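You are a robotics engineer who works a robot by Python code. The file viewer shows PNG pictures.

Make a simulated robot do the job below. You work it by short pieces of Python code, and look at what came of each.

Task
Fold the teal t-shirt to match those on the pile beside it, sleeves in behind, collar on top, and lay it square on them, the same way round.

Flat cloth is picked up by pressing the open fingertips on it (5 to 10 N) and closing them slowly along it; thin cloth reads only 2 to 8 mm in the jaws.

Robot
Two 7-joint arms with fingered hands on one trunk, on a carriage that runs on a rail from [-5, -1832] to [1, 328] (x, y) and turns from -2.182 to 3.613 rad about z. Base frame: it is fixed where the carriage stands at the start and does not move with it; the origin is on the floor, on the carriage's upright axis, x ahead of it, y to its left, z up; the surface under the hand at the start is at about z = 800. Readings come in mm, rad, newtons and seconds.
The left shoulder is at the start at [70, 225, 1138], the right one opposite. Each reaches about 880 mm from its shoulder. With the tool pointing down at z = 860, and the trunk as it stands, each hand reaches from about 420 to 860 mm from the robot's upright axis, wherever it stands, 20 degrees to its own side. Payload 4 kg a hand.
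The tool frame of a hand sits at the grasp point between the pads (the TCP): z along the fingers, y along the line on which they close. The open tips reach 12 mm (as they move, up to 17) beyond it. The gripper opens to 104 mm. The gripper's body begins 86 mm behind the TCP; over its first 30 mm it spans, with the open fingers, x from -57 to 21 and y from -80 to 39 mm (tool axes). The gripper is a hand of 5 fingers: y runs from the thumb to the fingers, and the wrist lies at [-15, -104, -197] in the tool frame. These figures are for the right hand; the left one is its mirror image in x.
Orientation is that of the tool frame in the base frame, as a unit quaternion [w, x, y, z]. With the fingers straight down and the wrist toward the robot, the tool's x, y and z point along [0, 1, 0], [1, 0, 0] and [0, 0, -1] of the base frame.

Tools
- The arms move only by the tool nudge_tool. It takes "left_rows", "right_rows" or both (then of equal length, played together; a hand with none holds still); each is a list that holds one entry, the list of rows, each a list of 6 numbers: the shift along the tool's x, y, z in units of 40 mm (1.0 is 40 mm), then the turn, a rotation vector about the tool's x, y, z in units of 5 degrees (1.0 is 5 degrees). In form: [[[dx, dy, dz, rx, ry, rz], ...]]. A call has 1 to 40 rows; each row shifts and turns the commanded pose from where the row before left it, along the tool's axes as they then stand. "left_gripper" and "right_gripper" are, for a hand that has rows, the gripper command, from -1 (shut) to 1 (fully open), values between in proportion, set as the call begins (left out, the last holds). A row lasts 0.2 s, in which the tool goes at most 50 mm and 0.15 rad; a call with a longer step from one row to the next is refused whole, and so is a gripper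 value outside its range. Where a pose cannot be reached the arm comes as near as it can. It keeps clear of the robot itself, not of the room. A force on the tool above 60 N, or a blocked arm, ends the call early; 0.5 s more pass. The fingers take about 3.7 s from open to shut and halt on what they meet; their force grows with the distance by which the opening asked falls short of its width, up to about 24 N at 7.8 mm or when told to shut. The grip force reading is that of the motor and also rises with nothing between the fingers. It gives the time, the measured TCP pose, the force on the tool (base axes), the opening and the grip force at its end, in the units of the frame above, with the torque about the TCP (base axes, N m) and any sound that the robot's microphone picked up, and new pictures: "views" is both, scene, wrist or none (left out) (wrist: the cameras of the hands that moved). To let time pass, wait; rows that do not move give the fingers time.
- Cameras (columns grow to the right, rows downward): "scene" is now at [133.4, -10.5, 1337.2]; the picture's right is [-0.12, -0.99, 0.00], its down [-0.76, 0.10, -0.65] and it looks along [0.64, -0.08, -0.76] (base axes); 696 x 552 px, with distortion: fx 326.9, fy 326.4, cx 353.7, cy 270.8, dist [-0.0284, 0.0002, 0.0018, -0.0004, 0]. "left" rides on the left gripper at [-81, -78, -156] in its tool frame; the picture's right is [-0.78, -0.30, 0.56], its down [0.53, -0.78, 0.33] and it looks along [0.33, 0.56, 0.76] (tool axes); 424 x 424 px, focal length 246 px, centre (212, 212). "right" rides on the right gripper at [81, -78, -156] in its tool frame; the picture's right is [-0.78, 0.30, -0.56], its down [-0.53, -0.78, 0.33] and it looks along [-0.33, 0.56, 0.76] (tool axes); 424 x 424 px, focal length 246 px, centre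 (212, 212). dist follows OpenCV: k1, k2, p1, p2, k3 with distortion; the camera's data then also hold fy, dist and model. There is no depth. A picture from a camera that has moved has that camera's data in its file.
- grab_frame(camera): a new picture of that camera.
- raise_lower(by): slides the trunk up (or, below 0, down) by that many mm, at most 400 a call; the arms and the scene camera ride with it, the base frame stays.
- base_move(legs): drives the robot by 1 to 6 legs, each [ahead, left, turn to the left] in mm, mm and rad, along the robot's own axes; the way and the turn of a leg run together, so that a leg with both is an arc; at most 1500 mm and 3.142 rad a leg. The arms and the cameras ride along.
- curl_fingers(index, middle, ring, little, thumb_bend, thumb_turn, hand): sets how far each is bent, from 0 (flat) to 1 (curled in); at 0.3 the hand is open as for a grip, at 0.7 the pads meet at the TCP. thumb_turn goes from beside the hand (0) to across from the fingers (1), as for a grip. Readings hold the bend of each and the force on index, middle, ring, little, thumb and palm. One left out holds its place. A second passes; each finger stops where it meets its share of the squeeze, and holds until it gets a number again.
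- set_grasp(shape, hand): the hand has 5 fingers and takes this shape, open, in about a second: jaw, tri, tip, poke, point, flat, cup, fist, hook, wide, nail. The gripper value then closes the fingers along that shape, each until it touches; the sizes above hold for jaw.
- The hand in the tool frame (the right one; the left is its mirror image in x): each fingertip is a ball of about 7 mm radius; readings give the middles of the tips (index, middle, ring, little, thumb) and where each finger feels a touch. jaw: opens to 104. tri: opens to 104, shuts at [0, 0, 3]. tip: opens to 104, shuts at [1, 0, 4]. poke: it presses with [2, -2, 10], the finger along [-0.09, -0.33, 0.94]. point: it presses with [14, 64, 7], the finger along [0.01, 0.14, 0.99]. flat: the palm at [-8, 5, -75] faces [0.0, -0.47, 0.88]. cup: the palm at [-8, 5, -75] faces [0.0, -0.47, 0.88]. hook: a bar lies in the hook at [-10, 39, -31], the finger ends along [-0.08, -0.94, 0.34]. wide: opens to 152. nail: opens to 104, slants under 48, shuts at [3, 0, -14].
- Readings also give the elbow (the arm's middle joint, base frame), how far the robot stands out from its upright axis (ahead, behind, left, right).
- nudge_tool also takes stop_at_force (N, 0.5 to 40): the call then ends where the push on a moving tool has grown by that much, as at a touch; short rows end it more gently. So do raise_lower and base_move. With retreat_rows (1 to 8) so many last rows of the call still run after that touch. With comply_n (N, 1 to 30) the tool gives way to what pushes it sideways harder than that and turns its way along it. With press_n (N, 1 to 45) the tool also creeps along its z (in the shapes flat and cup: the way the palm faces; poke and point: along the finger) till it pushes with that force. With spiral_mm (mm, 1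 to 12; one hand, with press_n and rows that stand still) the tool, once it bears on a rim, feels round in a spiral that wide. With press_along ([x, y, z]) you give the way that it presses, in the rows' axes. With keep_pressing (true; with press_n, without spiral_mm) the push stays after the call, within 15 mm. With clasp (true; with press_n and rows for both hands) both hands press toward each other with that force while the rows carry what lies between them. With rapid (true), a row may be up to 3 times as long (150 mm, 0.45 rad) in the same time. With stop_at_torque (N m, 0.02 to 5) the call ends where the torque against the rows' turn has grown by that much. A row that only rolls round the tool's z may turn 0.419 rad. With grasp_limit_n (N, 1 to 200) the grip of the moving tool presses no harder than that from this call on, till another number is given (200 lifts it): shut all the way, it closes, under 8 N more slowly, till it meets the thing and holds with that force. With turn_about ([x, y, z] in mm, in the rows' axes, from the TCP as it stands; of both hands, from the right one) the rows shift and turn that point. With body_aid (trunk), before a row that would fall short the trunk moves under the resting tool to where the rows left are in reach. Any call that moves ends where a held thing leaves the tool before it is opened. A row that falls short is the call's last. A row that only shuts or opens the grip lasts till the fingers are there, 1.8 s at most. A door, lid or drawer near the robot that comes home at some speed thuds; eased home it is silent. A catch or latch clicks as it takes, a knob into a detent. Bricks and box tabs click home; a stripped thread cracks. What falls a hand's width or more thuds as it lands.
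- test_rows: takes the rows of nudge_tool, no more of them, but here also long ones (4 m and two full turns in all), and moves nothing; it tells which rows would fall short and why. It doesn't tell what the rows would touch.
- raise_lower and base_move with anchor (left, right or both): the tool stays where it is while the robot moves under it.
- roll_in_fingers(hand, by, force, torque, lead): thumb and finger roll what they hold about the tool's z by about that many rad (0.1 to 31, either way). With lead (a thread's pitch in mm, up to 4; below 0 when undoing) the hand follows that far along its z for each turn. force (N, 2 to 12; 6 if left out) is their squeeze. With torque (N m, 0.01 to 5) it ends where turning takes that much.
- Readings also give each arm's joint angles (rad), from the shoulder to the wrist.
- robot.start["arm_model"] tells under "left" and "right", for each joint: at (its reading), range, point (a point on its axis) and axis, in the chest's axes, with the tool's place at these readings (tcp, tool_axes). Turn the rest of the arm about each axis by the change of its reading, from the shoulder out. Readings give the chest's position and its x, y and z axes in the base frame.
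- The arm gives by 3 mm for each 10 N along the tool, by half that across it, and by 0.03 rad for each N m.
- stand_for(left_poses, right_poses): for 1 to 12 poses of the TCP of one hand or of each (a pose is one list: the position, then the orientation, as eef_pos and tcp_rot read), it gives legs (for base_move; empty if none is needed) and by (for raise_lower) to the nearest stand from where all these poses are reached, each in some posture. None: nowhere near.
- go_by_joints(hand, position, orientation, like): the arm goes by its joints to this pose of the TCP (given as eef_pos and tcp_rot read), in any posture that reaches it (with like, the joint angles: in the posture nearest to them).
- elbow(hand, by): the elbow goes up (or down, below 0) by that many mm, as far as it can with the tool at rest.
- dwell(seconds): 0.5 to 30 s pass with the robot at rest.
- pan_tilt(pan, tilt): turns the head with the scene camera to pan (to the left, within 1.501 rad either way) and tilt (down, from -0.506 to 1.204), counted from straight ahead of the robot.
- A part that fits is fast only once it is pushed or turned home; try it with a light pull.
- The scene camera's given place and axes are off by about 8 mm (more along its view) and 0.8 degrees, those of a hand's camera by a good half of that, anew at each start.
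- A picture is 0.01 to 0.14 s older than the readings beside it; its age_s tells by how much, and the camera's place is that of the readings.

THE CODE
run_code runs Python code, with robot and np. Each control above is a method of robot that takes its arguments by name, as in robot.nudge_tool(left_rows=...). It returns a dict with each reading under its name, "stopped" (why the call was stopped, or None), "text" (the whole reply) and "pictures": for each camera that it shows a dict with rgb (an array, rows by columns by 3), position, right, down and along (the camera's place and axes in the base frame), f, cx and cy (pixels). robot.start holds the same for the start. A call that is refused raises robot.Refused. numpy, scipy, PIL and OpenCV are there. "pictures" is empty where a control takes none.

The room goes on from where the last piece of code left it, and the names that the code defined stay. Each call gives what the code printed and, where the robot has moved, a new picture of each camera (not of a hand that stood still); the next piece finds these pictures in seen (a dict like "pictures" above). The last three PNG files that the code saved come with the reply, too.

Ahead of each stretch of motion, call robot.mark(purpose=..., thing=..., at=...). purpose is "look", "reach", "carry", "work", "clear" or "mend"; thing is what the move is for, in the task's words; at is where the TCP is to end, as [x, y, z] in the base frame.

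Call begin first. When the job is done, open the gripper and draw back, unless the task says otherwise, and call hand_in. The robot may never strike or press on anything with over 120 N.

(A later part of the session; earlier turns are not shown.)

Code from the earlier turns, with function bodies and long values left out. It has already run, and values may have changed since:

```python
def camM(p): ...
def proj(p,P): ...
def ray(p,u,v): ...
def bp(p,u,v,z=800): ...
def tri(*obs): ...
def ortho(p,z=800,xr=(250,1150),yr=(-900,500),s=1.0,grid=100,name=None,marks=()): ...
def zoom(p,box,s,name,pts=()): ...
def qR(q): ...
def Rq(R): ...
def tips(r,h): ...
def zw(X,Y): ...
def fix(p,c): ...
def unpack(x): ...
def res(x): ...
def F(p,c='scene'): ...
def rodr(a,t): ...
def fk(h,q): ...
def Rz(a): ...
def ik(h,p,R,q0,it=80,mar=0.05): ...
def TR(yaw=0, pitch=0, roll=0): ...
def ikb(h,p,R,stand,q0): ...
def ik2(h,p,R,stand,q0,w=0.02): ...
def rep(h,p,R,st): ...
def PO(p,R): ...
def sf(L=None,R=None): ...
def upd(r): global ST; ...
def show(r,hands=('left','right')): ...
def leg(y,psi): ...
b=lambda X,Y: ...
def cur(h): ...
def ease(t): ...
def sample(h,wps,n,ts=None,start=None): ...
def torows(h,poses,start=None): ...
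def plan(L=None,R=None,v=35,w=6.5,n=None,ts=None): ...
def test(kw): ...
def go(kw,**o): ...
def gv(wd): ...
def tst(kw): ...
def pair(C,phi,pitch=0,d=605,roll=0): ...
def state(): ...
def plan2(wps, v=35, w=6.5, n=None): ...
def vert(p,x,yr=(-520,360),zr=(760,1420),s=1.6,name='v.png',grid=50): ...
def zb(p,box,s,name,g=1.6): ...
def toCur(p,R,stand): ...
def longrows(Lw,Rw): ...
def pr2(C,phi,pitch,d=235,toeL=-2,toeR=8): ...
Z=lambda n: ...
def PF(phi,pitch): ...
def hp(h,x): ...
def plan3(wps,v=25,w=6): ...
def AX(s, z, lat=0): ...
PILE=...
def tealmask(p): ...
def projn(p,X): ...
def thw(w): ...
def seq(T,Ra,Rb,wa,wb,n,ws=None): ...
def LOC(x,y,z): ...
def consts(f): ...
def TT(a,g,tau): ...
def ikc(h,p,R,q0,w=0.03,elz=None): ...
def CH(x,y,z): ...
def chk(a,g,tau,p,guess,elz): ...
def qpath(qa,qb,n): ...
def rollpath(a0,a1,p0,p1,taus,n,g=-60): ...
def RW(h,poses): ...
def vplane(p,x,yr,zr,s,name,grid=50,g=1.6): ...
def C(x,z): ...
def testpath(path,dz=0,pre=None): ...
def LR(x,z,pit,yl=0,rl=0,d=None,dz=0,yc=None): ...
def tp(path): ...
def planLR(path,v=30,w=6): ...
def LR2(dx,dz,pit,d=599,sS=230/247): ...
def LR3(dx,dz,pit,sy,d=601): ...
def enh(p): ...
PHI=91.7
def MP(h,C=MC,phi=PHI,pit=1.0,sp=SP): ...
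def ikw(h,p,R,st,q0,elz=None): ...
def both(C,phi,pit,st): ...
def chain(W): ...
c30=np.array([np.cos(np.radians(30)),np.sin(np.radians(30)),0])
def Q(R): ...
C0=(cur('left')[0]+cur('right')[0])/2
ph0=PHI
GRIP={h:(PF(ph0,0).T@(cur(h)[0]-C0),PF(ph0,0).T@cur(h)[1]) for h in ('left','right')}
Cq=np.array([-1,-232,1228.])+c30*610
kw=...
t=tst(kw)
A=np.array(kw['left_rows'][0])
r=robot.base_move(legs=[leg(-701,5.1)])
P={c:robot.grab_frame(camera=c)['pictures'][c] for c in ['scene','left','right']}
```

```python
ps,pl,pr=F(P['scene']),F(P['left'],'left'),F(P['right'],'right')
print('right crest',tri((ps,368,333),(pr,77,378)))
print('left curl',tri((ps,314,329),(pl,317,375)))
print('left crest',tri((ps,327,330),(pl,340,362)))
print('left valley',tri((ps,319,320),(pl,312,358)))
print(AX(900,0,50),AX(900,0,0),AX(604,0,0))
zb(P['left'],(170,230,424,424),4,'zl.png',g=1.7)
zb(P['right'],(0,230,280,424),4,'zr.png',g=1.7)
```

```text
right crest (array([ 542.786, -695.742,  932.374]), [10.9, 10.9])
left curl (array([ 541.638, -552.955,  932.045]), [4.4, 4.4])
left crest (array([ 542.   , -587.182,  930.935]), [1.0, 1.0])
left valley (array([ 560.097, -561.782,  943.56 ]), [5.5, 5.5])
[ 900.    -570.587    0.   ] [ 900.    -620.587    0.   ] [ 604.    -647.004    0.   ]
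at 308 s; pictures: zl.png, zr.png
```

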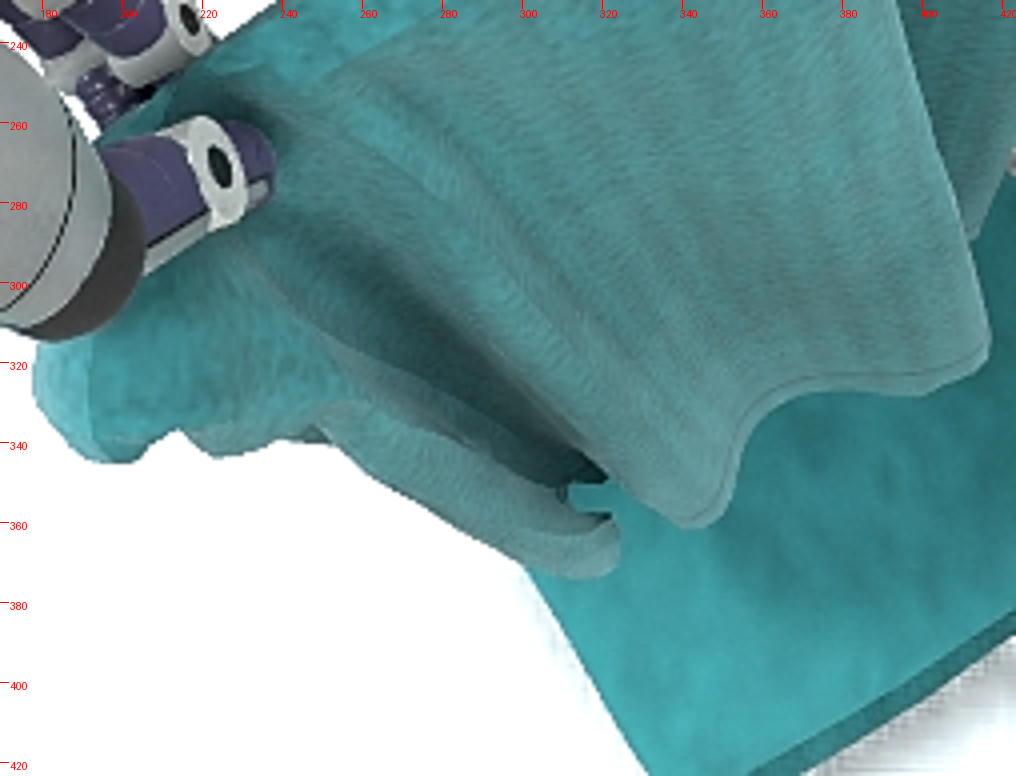

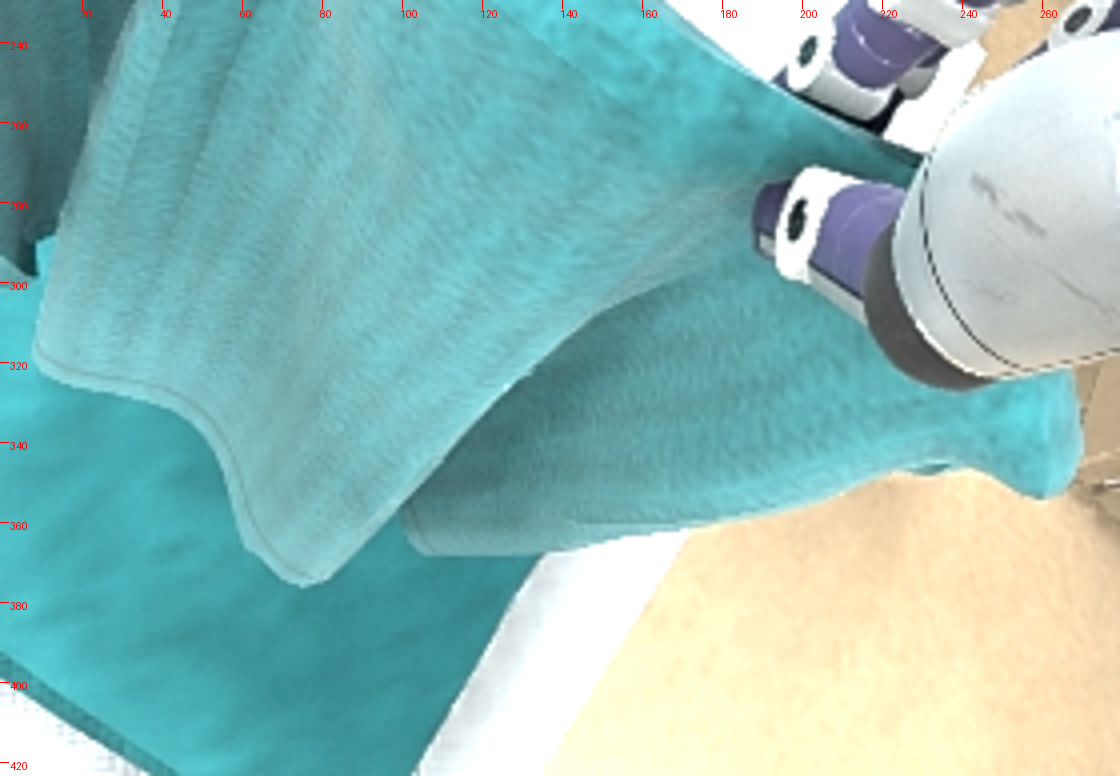

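```python
def tchain(wps):
    W=[]
    for (C_,phi,pit,dz) in wps:
        Fm=PF(phi,pit); W.append([(C_+[0,0,dz]+Fm@GRIP[h][0],Fm@GRIP[h][1]) for h in ('left','right')])
    return chain(W)
rest=[(AX(860,1110,38),5.1,40,125),(AX(795,1095,15),5.1,36,125),(AX(690,1045,-3),5.1,33,125),(AX(595,958,0),5.1,33,125),(AX(560,920,1),5.1,33,125),(AX(516,886,1),5.1,36,125),(AX(455,890,1),5.1,36,125),(AX(450,975,1),5.1,30,125)]
for s,pit_ in [(925,48),(915,45),(905,42)]:
    t=tchain([(AX(s,1242,50),5.1,pit_,0)]+rest); print(s,pit_,t)
    if 'every' in t: break
kw=plan3([(AX(760,1240,35),5.1,26),(AX(s,1242,50),5.1,pit_)],v=24,w=5)
t2=tst(kw); print(t2,len(kw['left_rows'][0]))
if 'every' in t and 'every' in t2:
    robot.mark(purpose='carry',thing='teal t-shirt: lay it on the pile, collar far and on top',at=list(AX(516,886,1)))
    r=go(kw,views='both'); print(r['left_fingertips'],r['right_fingertips'])
    P={c:robot.grab_frame(camera=c)['pictures'][c] for c in ['scene']}
    zb(P['scene'],(250,130,450,390),4,'zs.png',g=1.6)
```

```text
925 48 left hand would fall short: row 1 (row 1: the arm is stretched; short by 9.0 mm and 0.017 rad; another posture of the arm reaches the last pose; with body_aid the robot looks for a place from which the rows are in reach) / right hand would fall short: row 1 (r
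915 45 right hand would fall short: row 1 (row 1: the arm is stretched; short by 7.0 mm and 0.017 rad; another posture of the arm reaches the last pose; with body_aid the robot looks for a place from which the rows are in reach)
905 42 every row is in reach
every row is in reach 18
t 313.4 stopped: None base [-4.7, -695.4, 0.099] chest [-1.8, -695.6, 1389.7]
  left [899.0, -505.6, 1243.0] F [-1.1, -0.7, -1.3] w 0.0 gf 23.3 ff [0.0, 0.0, 0.0, 0.1, 0.0, 0.1] q [ 1.55  0.1  -2.01  0.42  1.24 -0.02  0.69]
  right [910.5, -639.9, 1242.5] F [0.4, -1.2, 0.7] w 0.0 gf 24.4 ff [0.1, 0.1, 0.1, 0.0, 0.0, 0.0] q [ 1.55 -0.1  -2.38  0.25  1.12 -0.01  1.2 ]
[[-6.5, 5.4, 5.0], [10.4, 2.4, 4.6], [26.9, 0.1, -0.7], [43.1, 2.3, -12.0], [-6.4, -12.4, 3.3]] [[5.7, 2.1, 4.0], [-6.1, 2.8, 4.7], [-27.1, -1.1, -0.3], [-42.6, 2.0, -13.1], [-0.5, -14.2, 3.3]]
at 315 s; pictures: scene, right, left, zs.png
```

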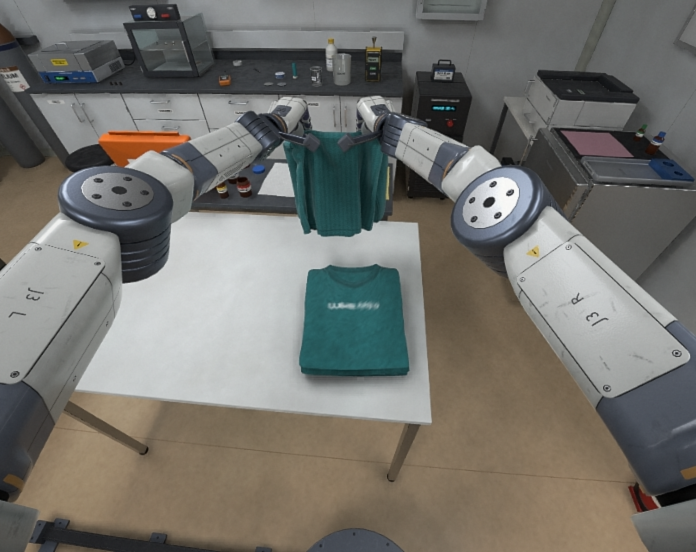

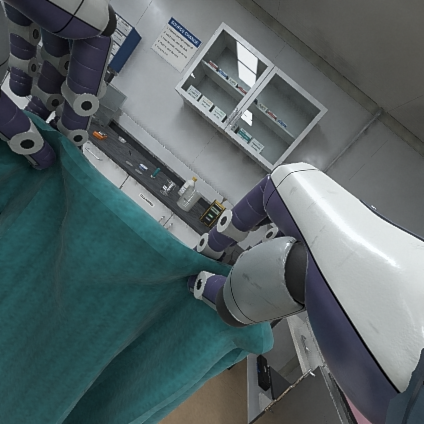

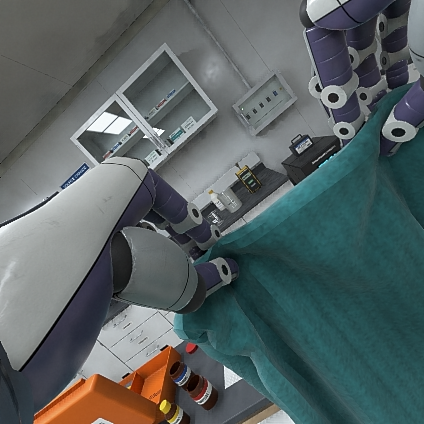

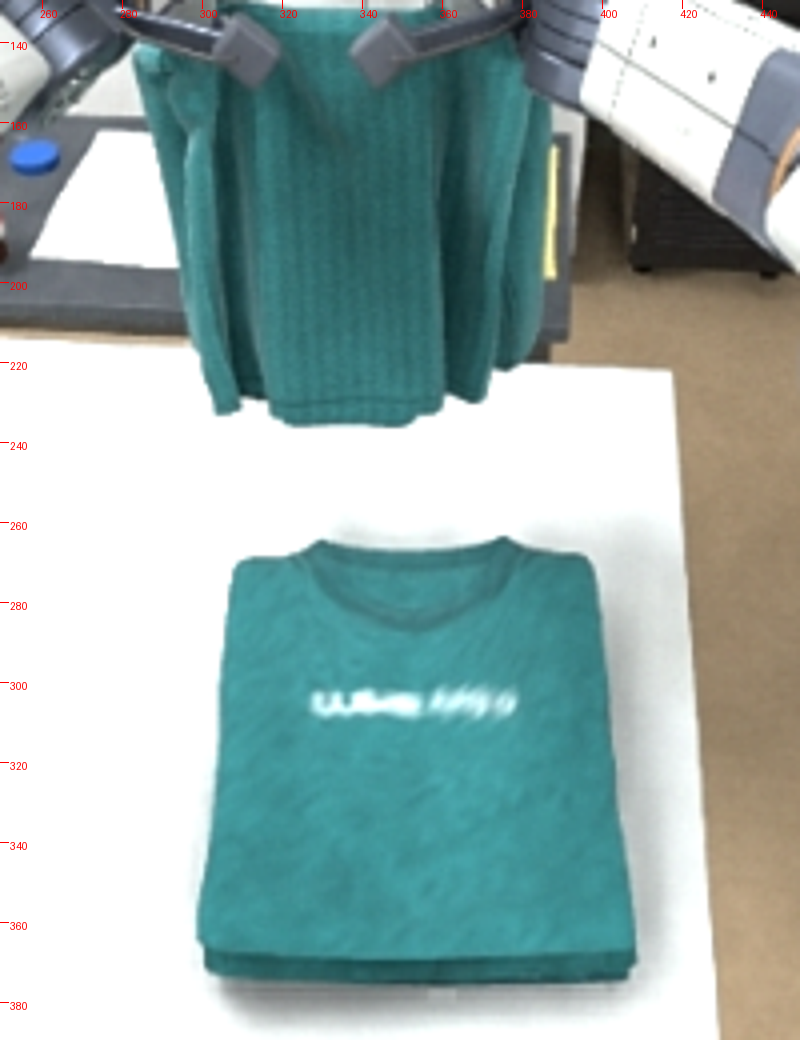

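```python
ps=F(P['scene'])
for z in [932,942,952]: print(z,np.round(bp(ps,335,236,z)),np.round(bp(ps,306,233,z)),np.round(bp(ps,366,230,z)))
hx=bp(ps,335,236,942)[0]
if hx>828:
    r=robot.raise_lower(by=-125); upd(r); show(r)
    P={c:robot.grab_frame(camera=c)['pictures'][c] for c in ['scene']}
    zb(P['scene'],(250,110,450,370),4,'zs.png',g=1.6)
```

```text
932 [ 874. -566.  932.] [ 880. -475.  932.] [ 909. -658.  932.]
942 [ 862. -568.  942.] [ 869. -479.  942.] [ 897. -659.  942.]
952 [ 851. -570.  952.] [ 858. -482.  952.] [ 886. -659.  952.]
t 317.1 stopped: None base [-4.7, -695.4, 0.099] chest [-2.5, -696.2, 1265.0]
  left [898.6, -506.5, 1118.8] F [-1.4, -0.6, -1.7] w 0.0 gf 23.6 ff [0.0, 0.1, 0.1, 0.0, 0.0, 0.1] q [ 1.55  0.09 -2.    0.41  1.28 -0.02  0.64]
  right [909.8, -640.5, 1118.0] F [0.1, -1.3, 0.7] w 0.0 gf 24.3 ff [0.0, 0.1, 0.0, 0.1, 0.0, 0.0] q [ 1.56 -0.11 -2.45  0.24  1.16 -0.    1.24]
at 318 s; pictures: scene, right, left, zs.png
```

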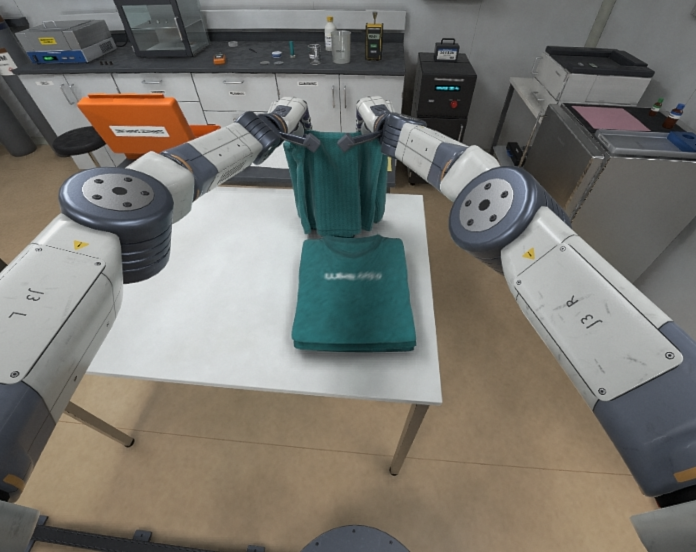

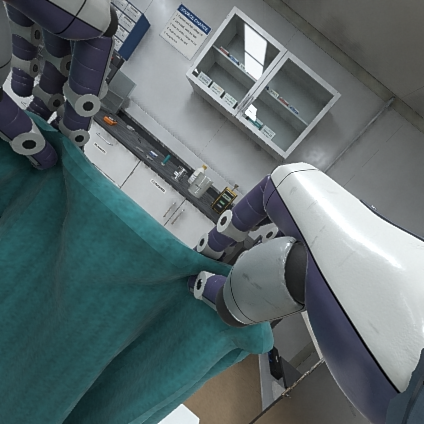

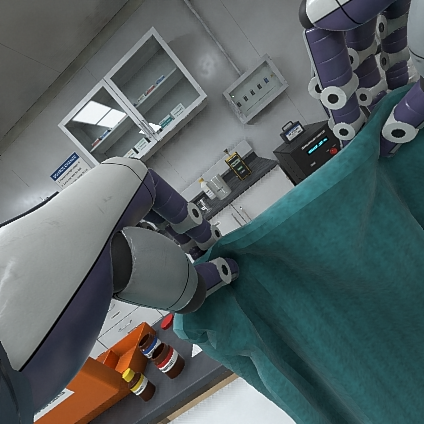

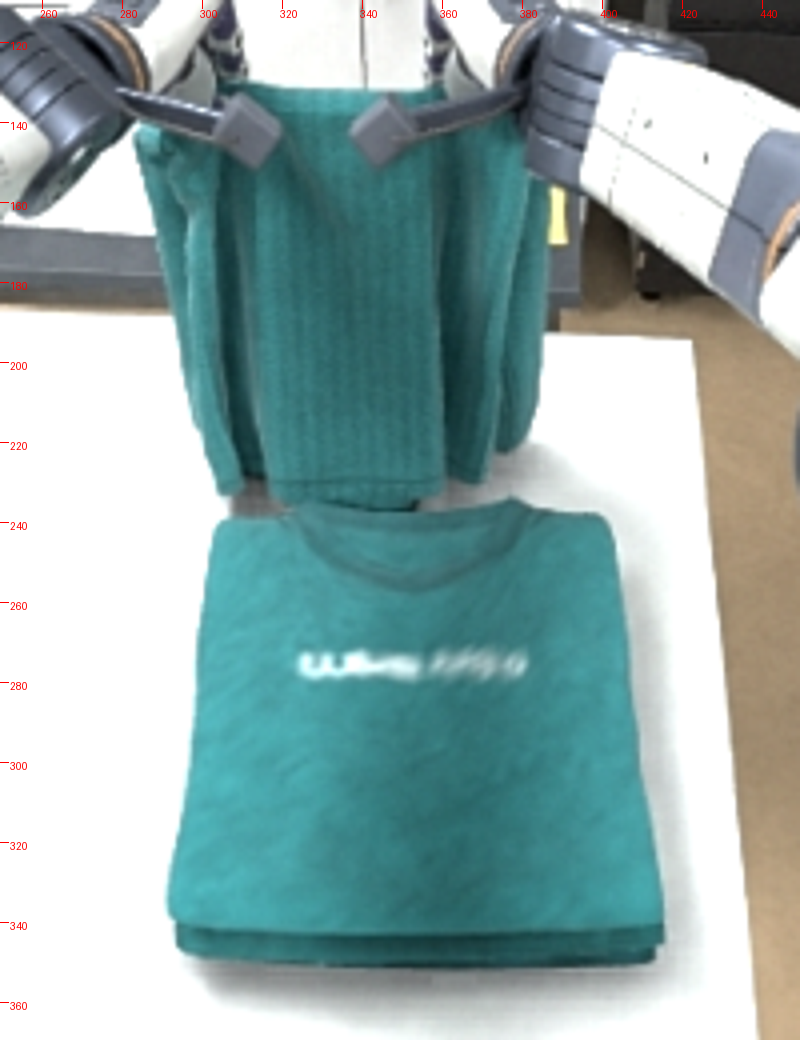

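```python
kw=plan3([(AX(862,1113,46),5.1,40),(AX(805,1100,22),5.1,37),(AX(745,1076,0),5.1,35)],v=16,w=5)
t=tst(kw); print(t,len(kw['left_rows'][0]))
t2=tchain([(AX(862,1113,46),5.1,40,0),(AX(805,1100,22),5.1,37,0),(AX(745,1076,0),5.1,35,0)]+[(a,b,c,0) for a,b,c,d in rest[2:]]); print(t2)
if 'every' in t and 'every' in t2:
    r=go(kw,views='both')
    P={c:robot.grab_frame(camera=c)['pictures'][c] for c in ['scene']}
    zb(P['scene'],(250,130,460,370),4,'zs.png',g=1.7)
```

```text
every row is in reach 16
every row is in reach
t 322.7 stopped: None base [-4.7, -695.4, 0.099] chest [-1.8, -695.9, 1267.6]
  left [739.1, -566.5, 1075.5] F [-0.8, 0.0, -1.6] w 0.0 gf 23.7 ff [0.1, 0.0, 0.1, 0.1, 0.0, 0.0] q [ 1.16  0.48 -1.22  1.49  0.23 -0.76  1.03]
  right [751.3, -700.2, 1075.9] F [0.3, -1.0, 0.6] w 0.0 gf 23.9 ff [0.0, 0.1, 0.0, 0.0, 0.0, 0.0] q [ 1.48  0.57 -1.7   1.52  0.21 -0.68  1.47]
at 323 s; pictures: scene, right, left, zs.png
```

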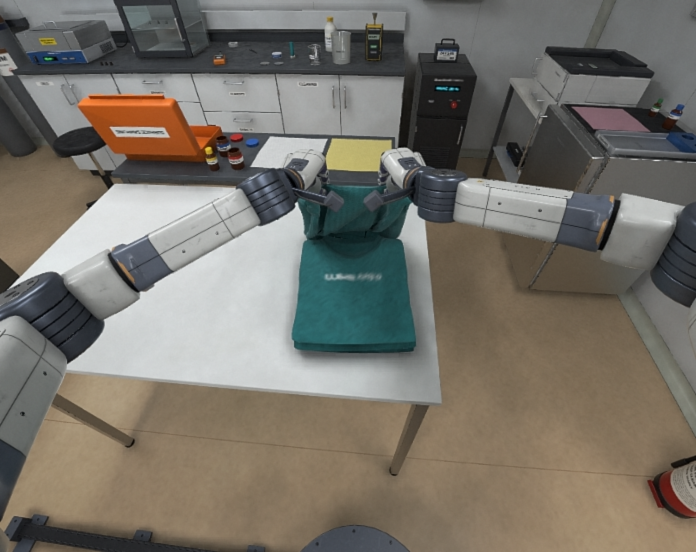

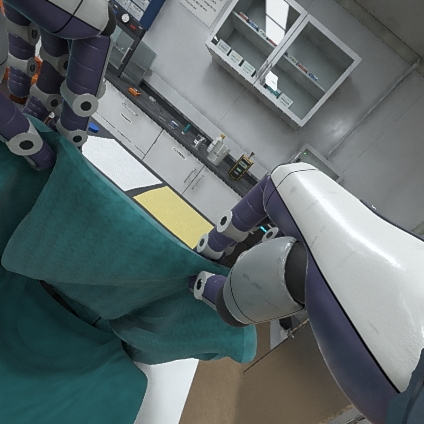

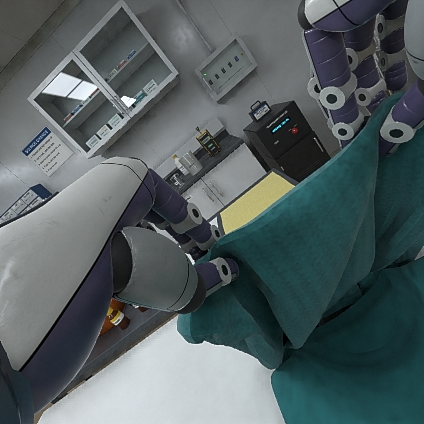

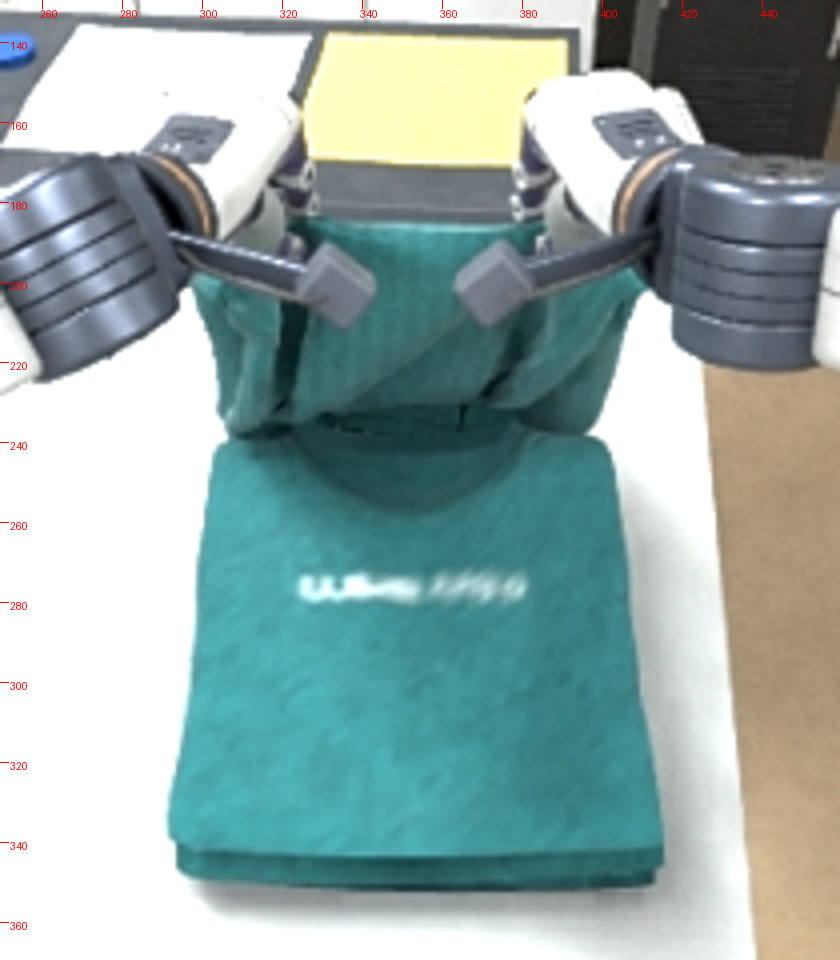

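```python
wp=[(AX(680,1074,-2),5.1,34),(AX(610,1026,0),5.1,33),(AX(562,958,1),5.1,33),(AX(538,906,1.5),5.1,34)]
kw=plan3(wp,v=18,w=5)
t=tst(kw); print(t,len(kw['left_rows'][0]))
if 'every' in t:
    r=go(kw,views='both'); print(r['left_fingertips'],r['right_fingertips'])
    P={c:robot.grab_frame(camera=c)['pictures'][c] for c in ['scene']}
    zb(P['scene'],(240,200,470,380),4,'zs.png',g=1.7)
    ortho(F(P['scene']),z=875,xr=(440,900),yr=(-840,-440),s=2.2,grid=50,name='op.png',marks=PILE)
```

```text
every row is in reach 24
t 328.3 stopped: None base [-4.7, -695.4, 0.099] chest [-1.9, -696.0, 1265.1]
  left [533.3, -584.4, 905.6] F [0.0, -0.3, -1.1] w 0.0 gf 24.2 ff [0.0, 0.0, 0.0, 0.1, 0.1, 0.0] q [ 0.63  0.67 -1.31  1.98 -0.42 -0.96  1.4 ]
  right [544.3, -718.3, 905.3] F [0.5, -1.3, 0.9] w 0.0 gf 24.1 ff [0.0, 0.0, 0.1, 0.0, 0.0, 0.0] q [ 1.04  0.73 -1.81  2.   -0.43 -1.08  1.78]
[[-6.5, 5.4, 5.0], [10.0, 3.0, 3.4], [26.9, 0.1, -0.7], [43.1, 2.3, -12.0], [-6.4, -12.4, 3.3]] [[6.2, 0.7, 3.3], [-6.1, 2.8, 4.7], [-27.1, -1.1, -0.3], [-42.6, 2.0, -13.1], [-0.5, -14.2, 3.3]]
at 329 s; pictures: scene, right, left, zs.png, op.png
```

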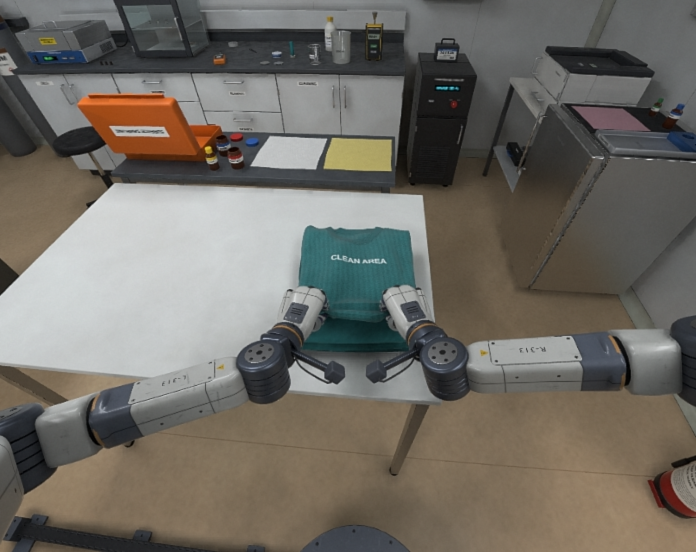

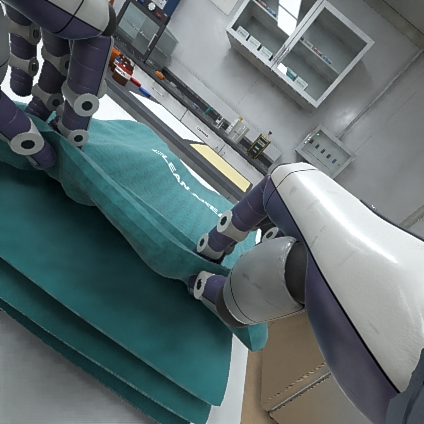

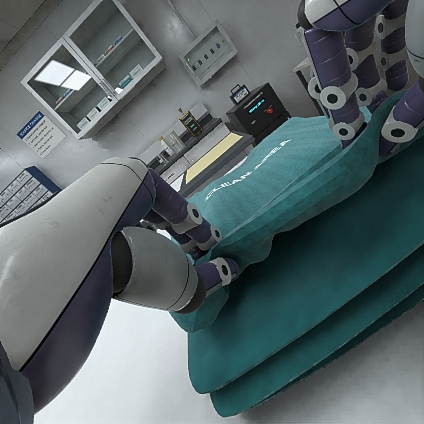

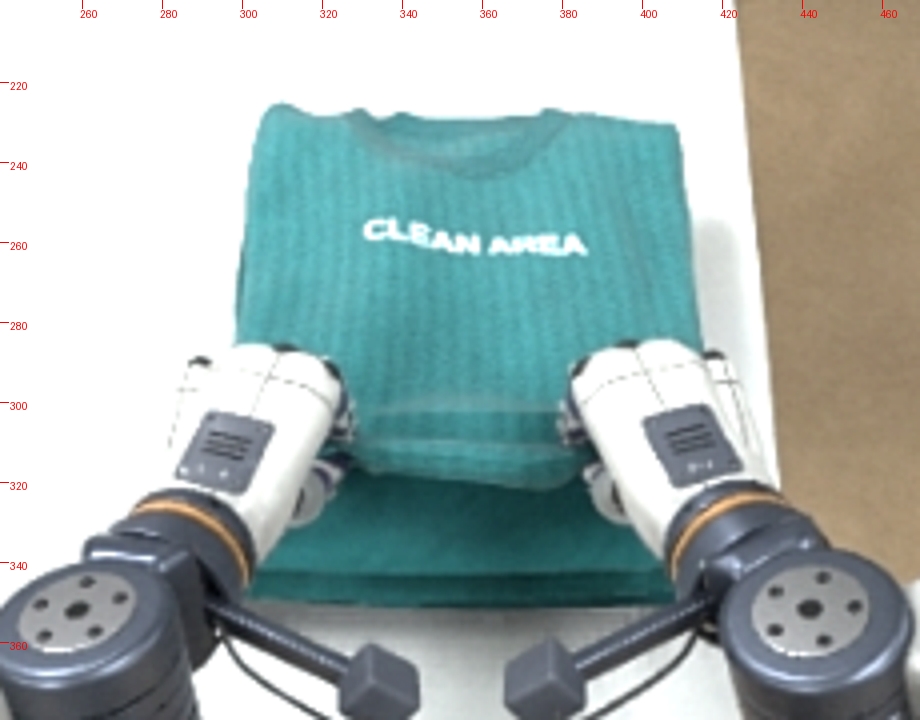

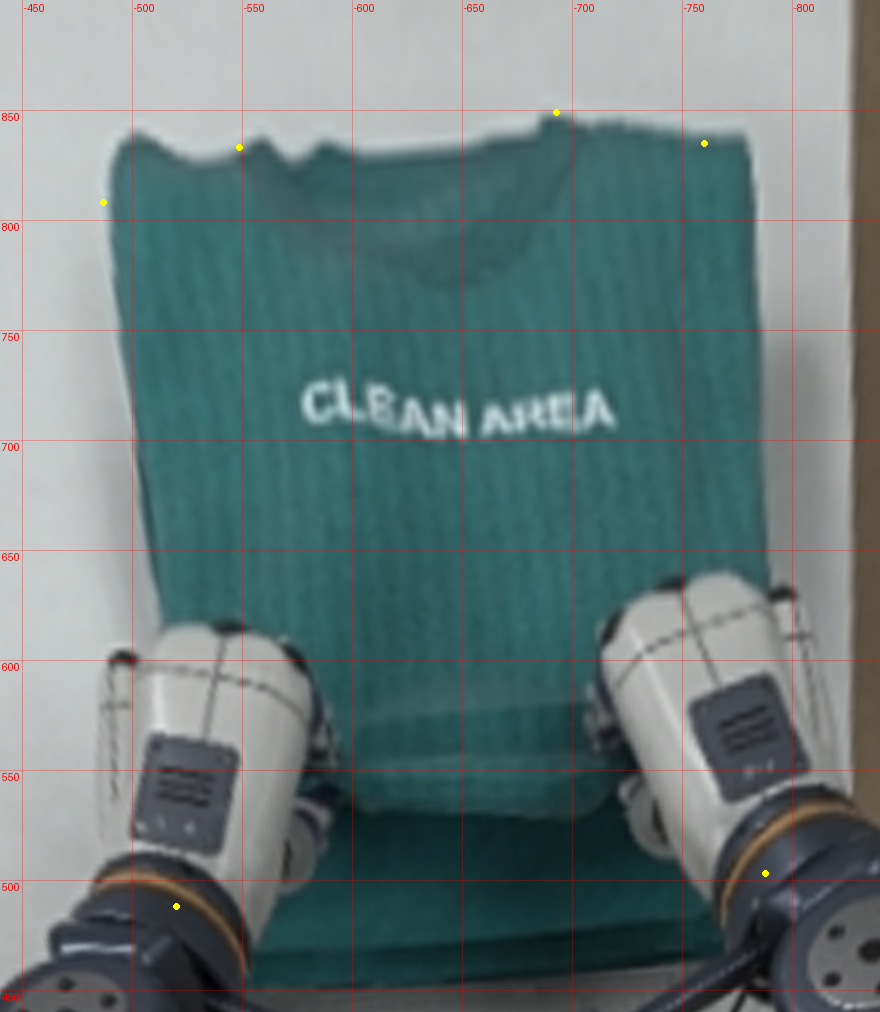

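```python
wp=[(AX(524,893,6),5.6,35),(AX(512,887,8),5.9,36)]
kw=plan3(wp,v=8,w=4)
t=tst(kw); print(t,len(kw['left_rows'][0]))
if 'every' in t:
    r=go(kw,views='both')
    P={c:robot.grab_frame(camera=c)['pictures'][c] for c in ['scene','left','right']}
    ortho(F(P['scene']),z=875,xr=(440,900),yr=(-840,-440),s=2.2,grid=50,name='op.png',marks=PILE)
    zb(P['left'],(140,80,424,424),3,'zl.png',g=1.8)
    zb(P['right'],(0,80,290,424),3,'zr.png',g=1.7)
```

```text
every row is in reach 6
t 330.5 stopped: None base [-4.7, -695.4, 0.099] chest [-1.9, -696.1, 1264.1]
  left [505.3, -580.0, 887.3] F [0.1, -0.3, 0.0] w 0.0 gf 23.6 ff [0.1, 0.1, 0.0, 0.1, 0.1, 0.1] q [ 0.54  0.7  -1.33  2.   -0.59 -0.97  1.48]
  right [519.0, -714.4, 886.7] F [1.1, -1.3, 2.4] w 0.0 gf 23.8 ff [0.0, 0.0, 0.0, 0.1, 0.1, 0.0] q [ 0.98  0.72 -1.85  2.01 -0.55 -1.14  1.82]
at 331 s; pictures: scene, right, left, op.png, zl.png, zr.png
```

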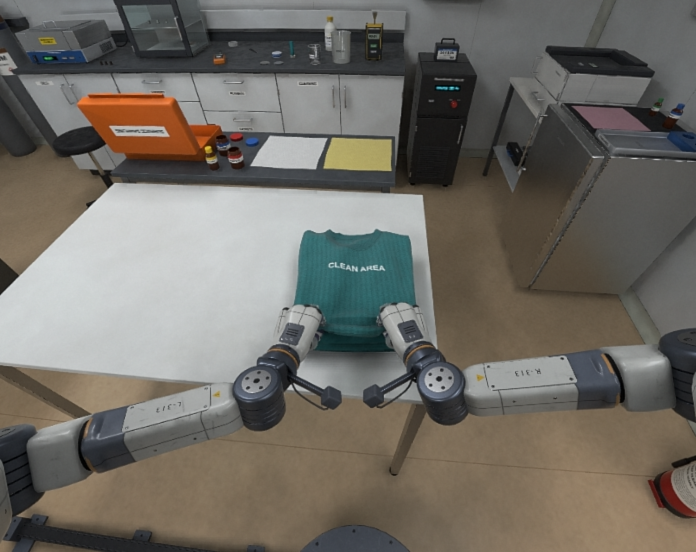

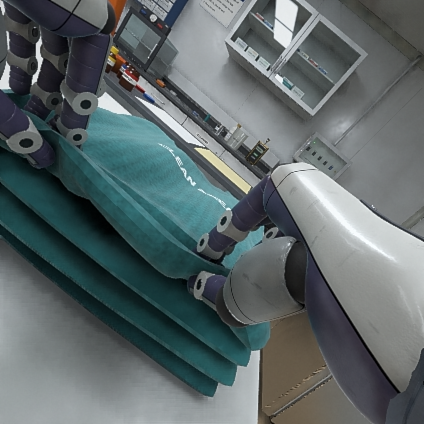

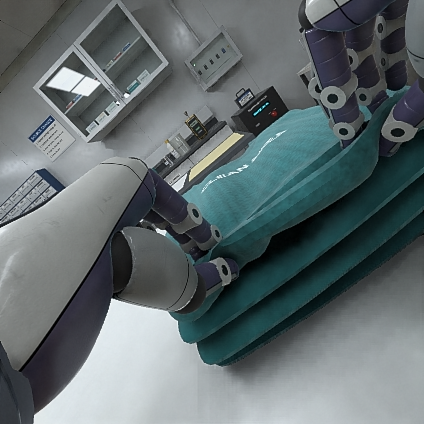

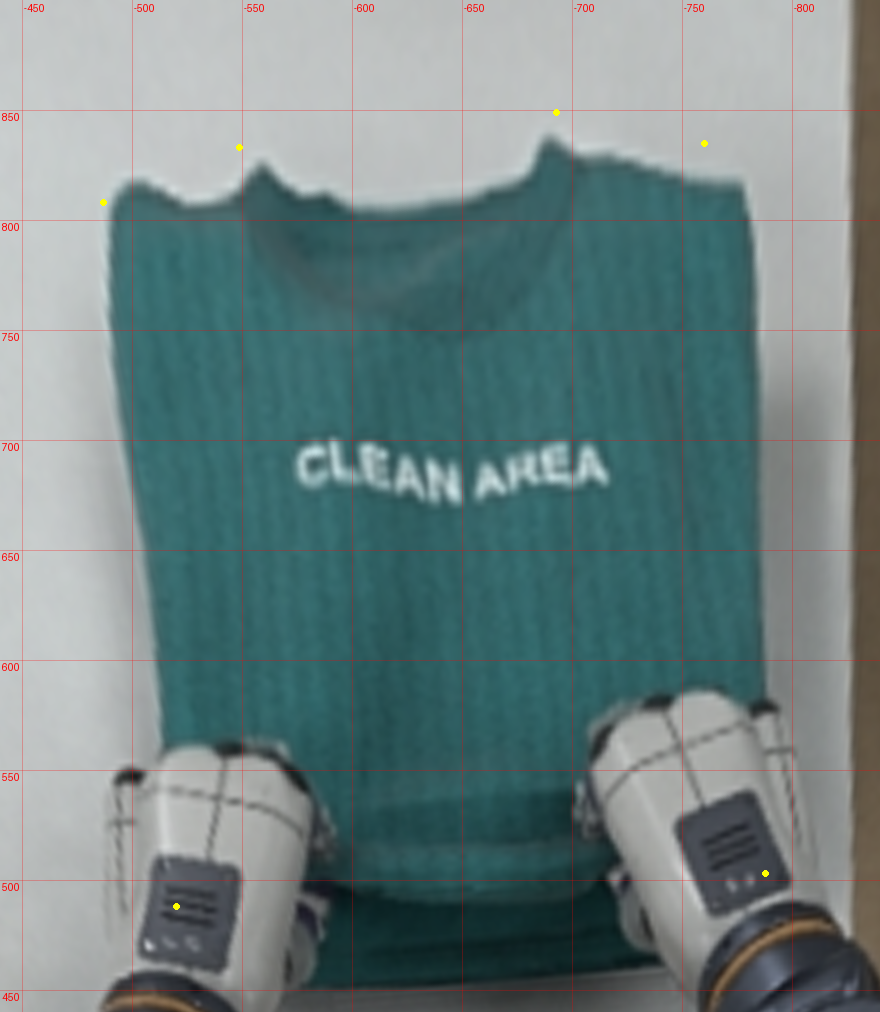

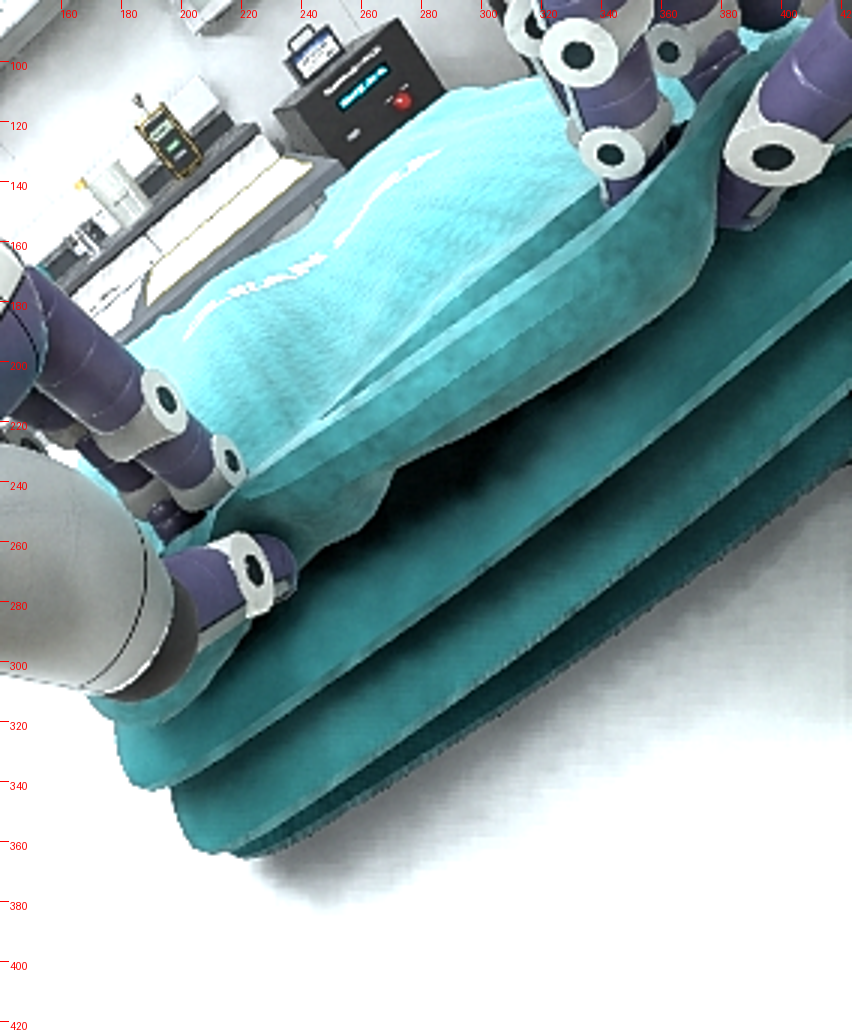

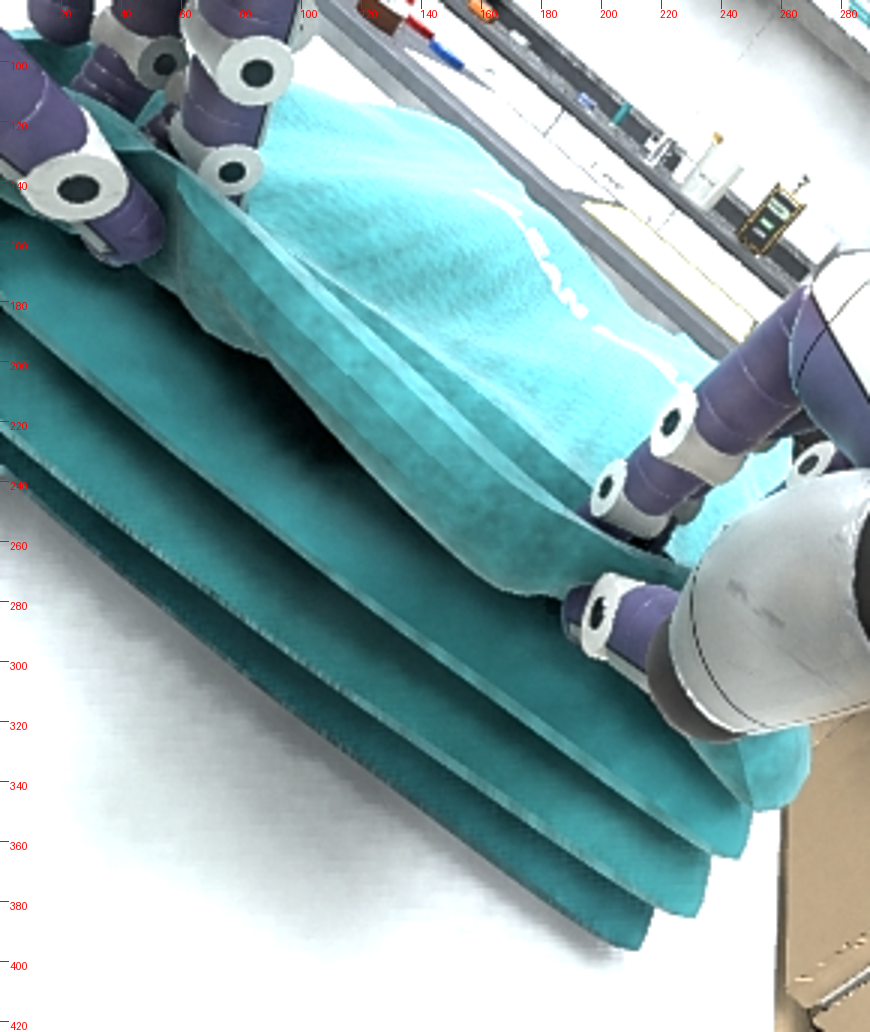

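```python
kwa=plan3([(AX(512,893,8),5.9,36)],v=2.2,w=4)
na=len(kwa['left_rows'][0]); print(na)
def rows_for(seq_):
    out={}
    for h in ('left','right'):
        poses=[]
        for C_,phi,pit in seq_:
            Fm=PF(phi,pit); poses.append((C_+Fm@GRIP[h][0],Fm@GRIP[h][1]))
        out[h+'_rows']=[[list(map(float,x)) for x in RW(h,poses)[0]]]
    return out
seq_=[(AX(512,z,8),5.9,36) for z in (887.5,889,891,892.5,893,893)]
seq_+=[(AX(s,z,8),5.9,p_) for s,z,p_ in [(506,893,36),(495,893,36),(482,894,36),(469,898,36),(458,908,35.5),(451,924,35),(448,944,34),(447,962,33),(447,975,32),(447,980,32)]]
kw=rows_for(seq_)
t=tst(kw); print(t)
if 'every' in t:
    robot.mark(purpose='clear',thing='teal t-shirt: let go of it on the pile',at=list(AX(447,980,8)))
    r=go(kw,left_gripper=gv(42),right_gripper=gv(42),views='both')
    P={c:robot.grab_frame(camera=c)['pictures'][c] for c in ['scene','left','right']}
    ortho(F(P['scene']),z=875,xr=(440,900),yr=(-840,-440),s=2.2,grid=50,name='op.png',marks=PILE)
    zb(P['left'],(140,80,424,424),3,'zl.png',g=1.6)
    zb(P['right'],(0,80,290,424),3,'zr.png',g=1.6)
```

```text
4
every row is in reach
t 334.2 stopped: None base [-4.7, -695.4, 0.099] chest [-2.1, -696.2, 1263.8]
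  left [439.4, -586.1, 979.7] F [-0.6, -0.3, -0.8] w 42.6 gf 0.1 ff [0.0, 0.1, 0.0, 0.0, 0.0, 0.0] q [ 0.58  0.76 -1.28  2.4  -0.34 -1.28  1.25]
  right [452.8, -719.7, 980.0] F [-0.1, -1.6, 1.0] w 42.1 gf 0.0 ff [0.0, 0.0, 0.0, 0.0, 0.0, 0.0] q [ 1.08  0.8  -1.81  2.4  -0.32 -1.36  1.64]
at 334 s; pictures: scene, right, left, op.png, zl.png, zr.png
```

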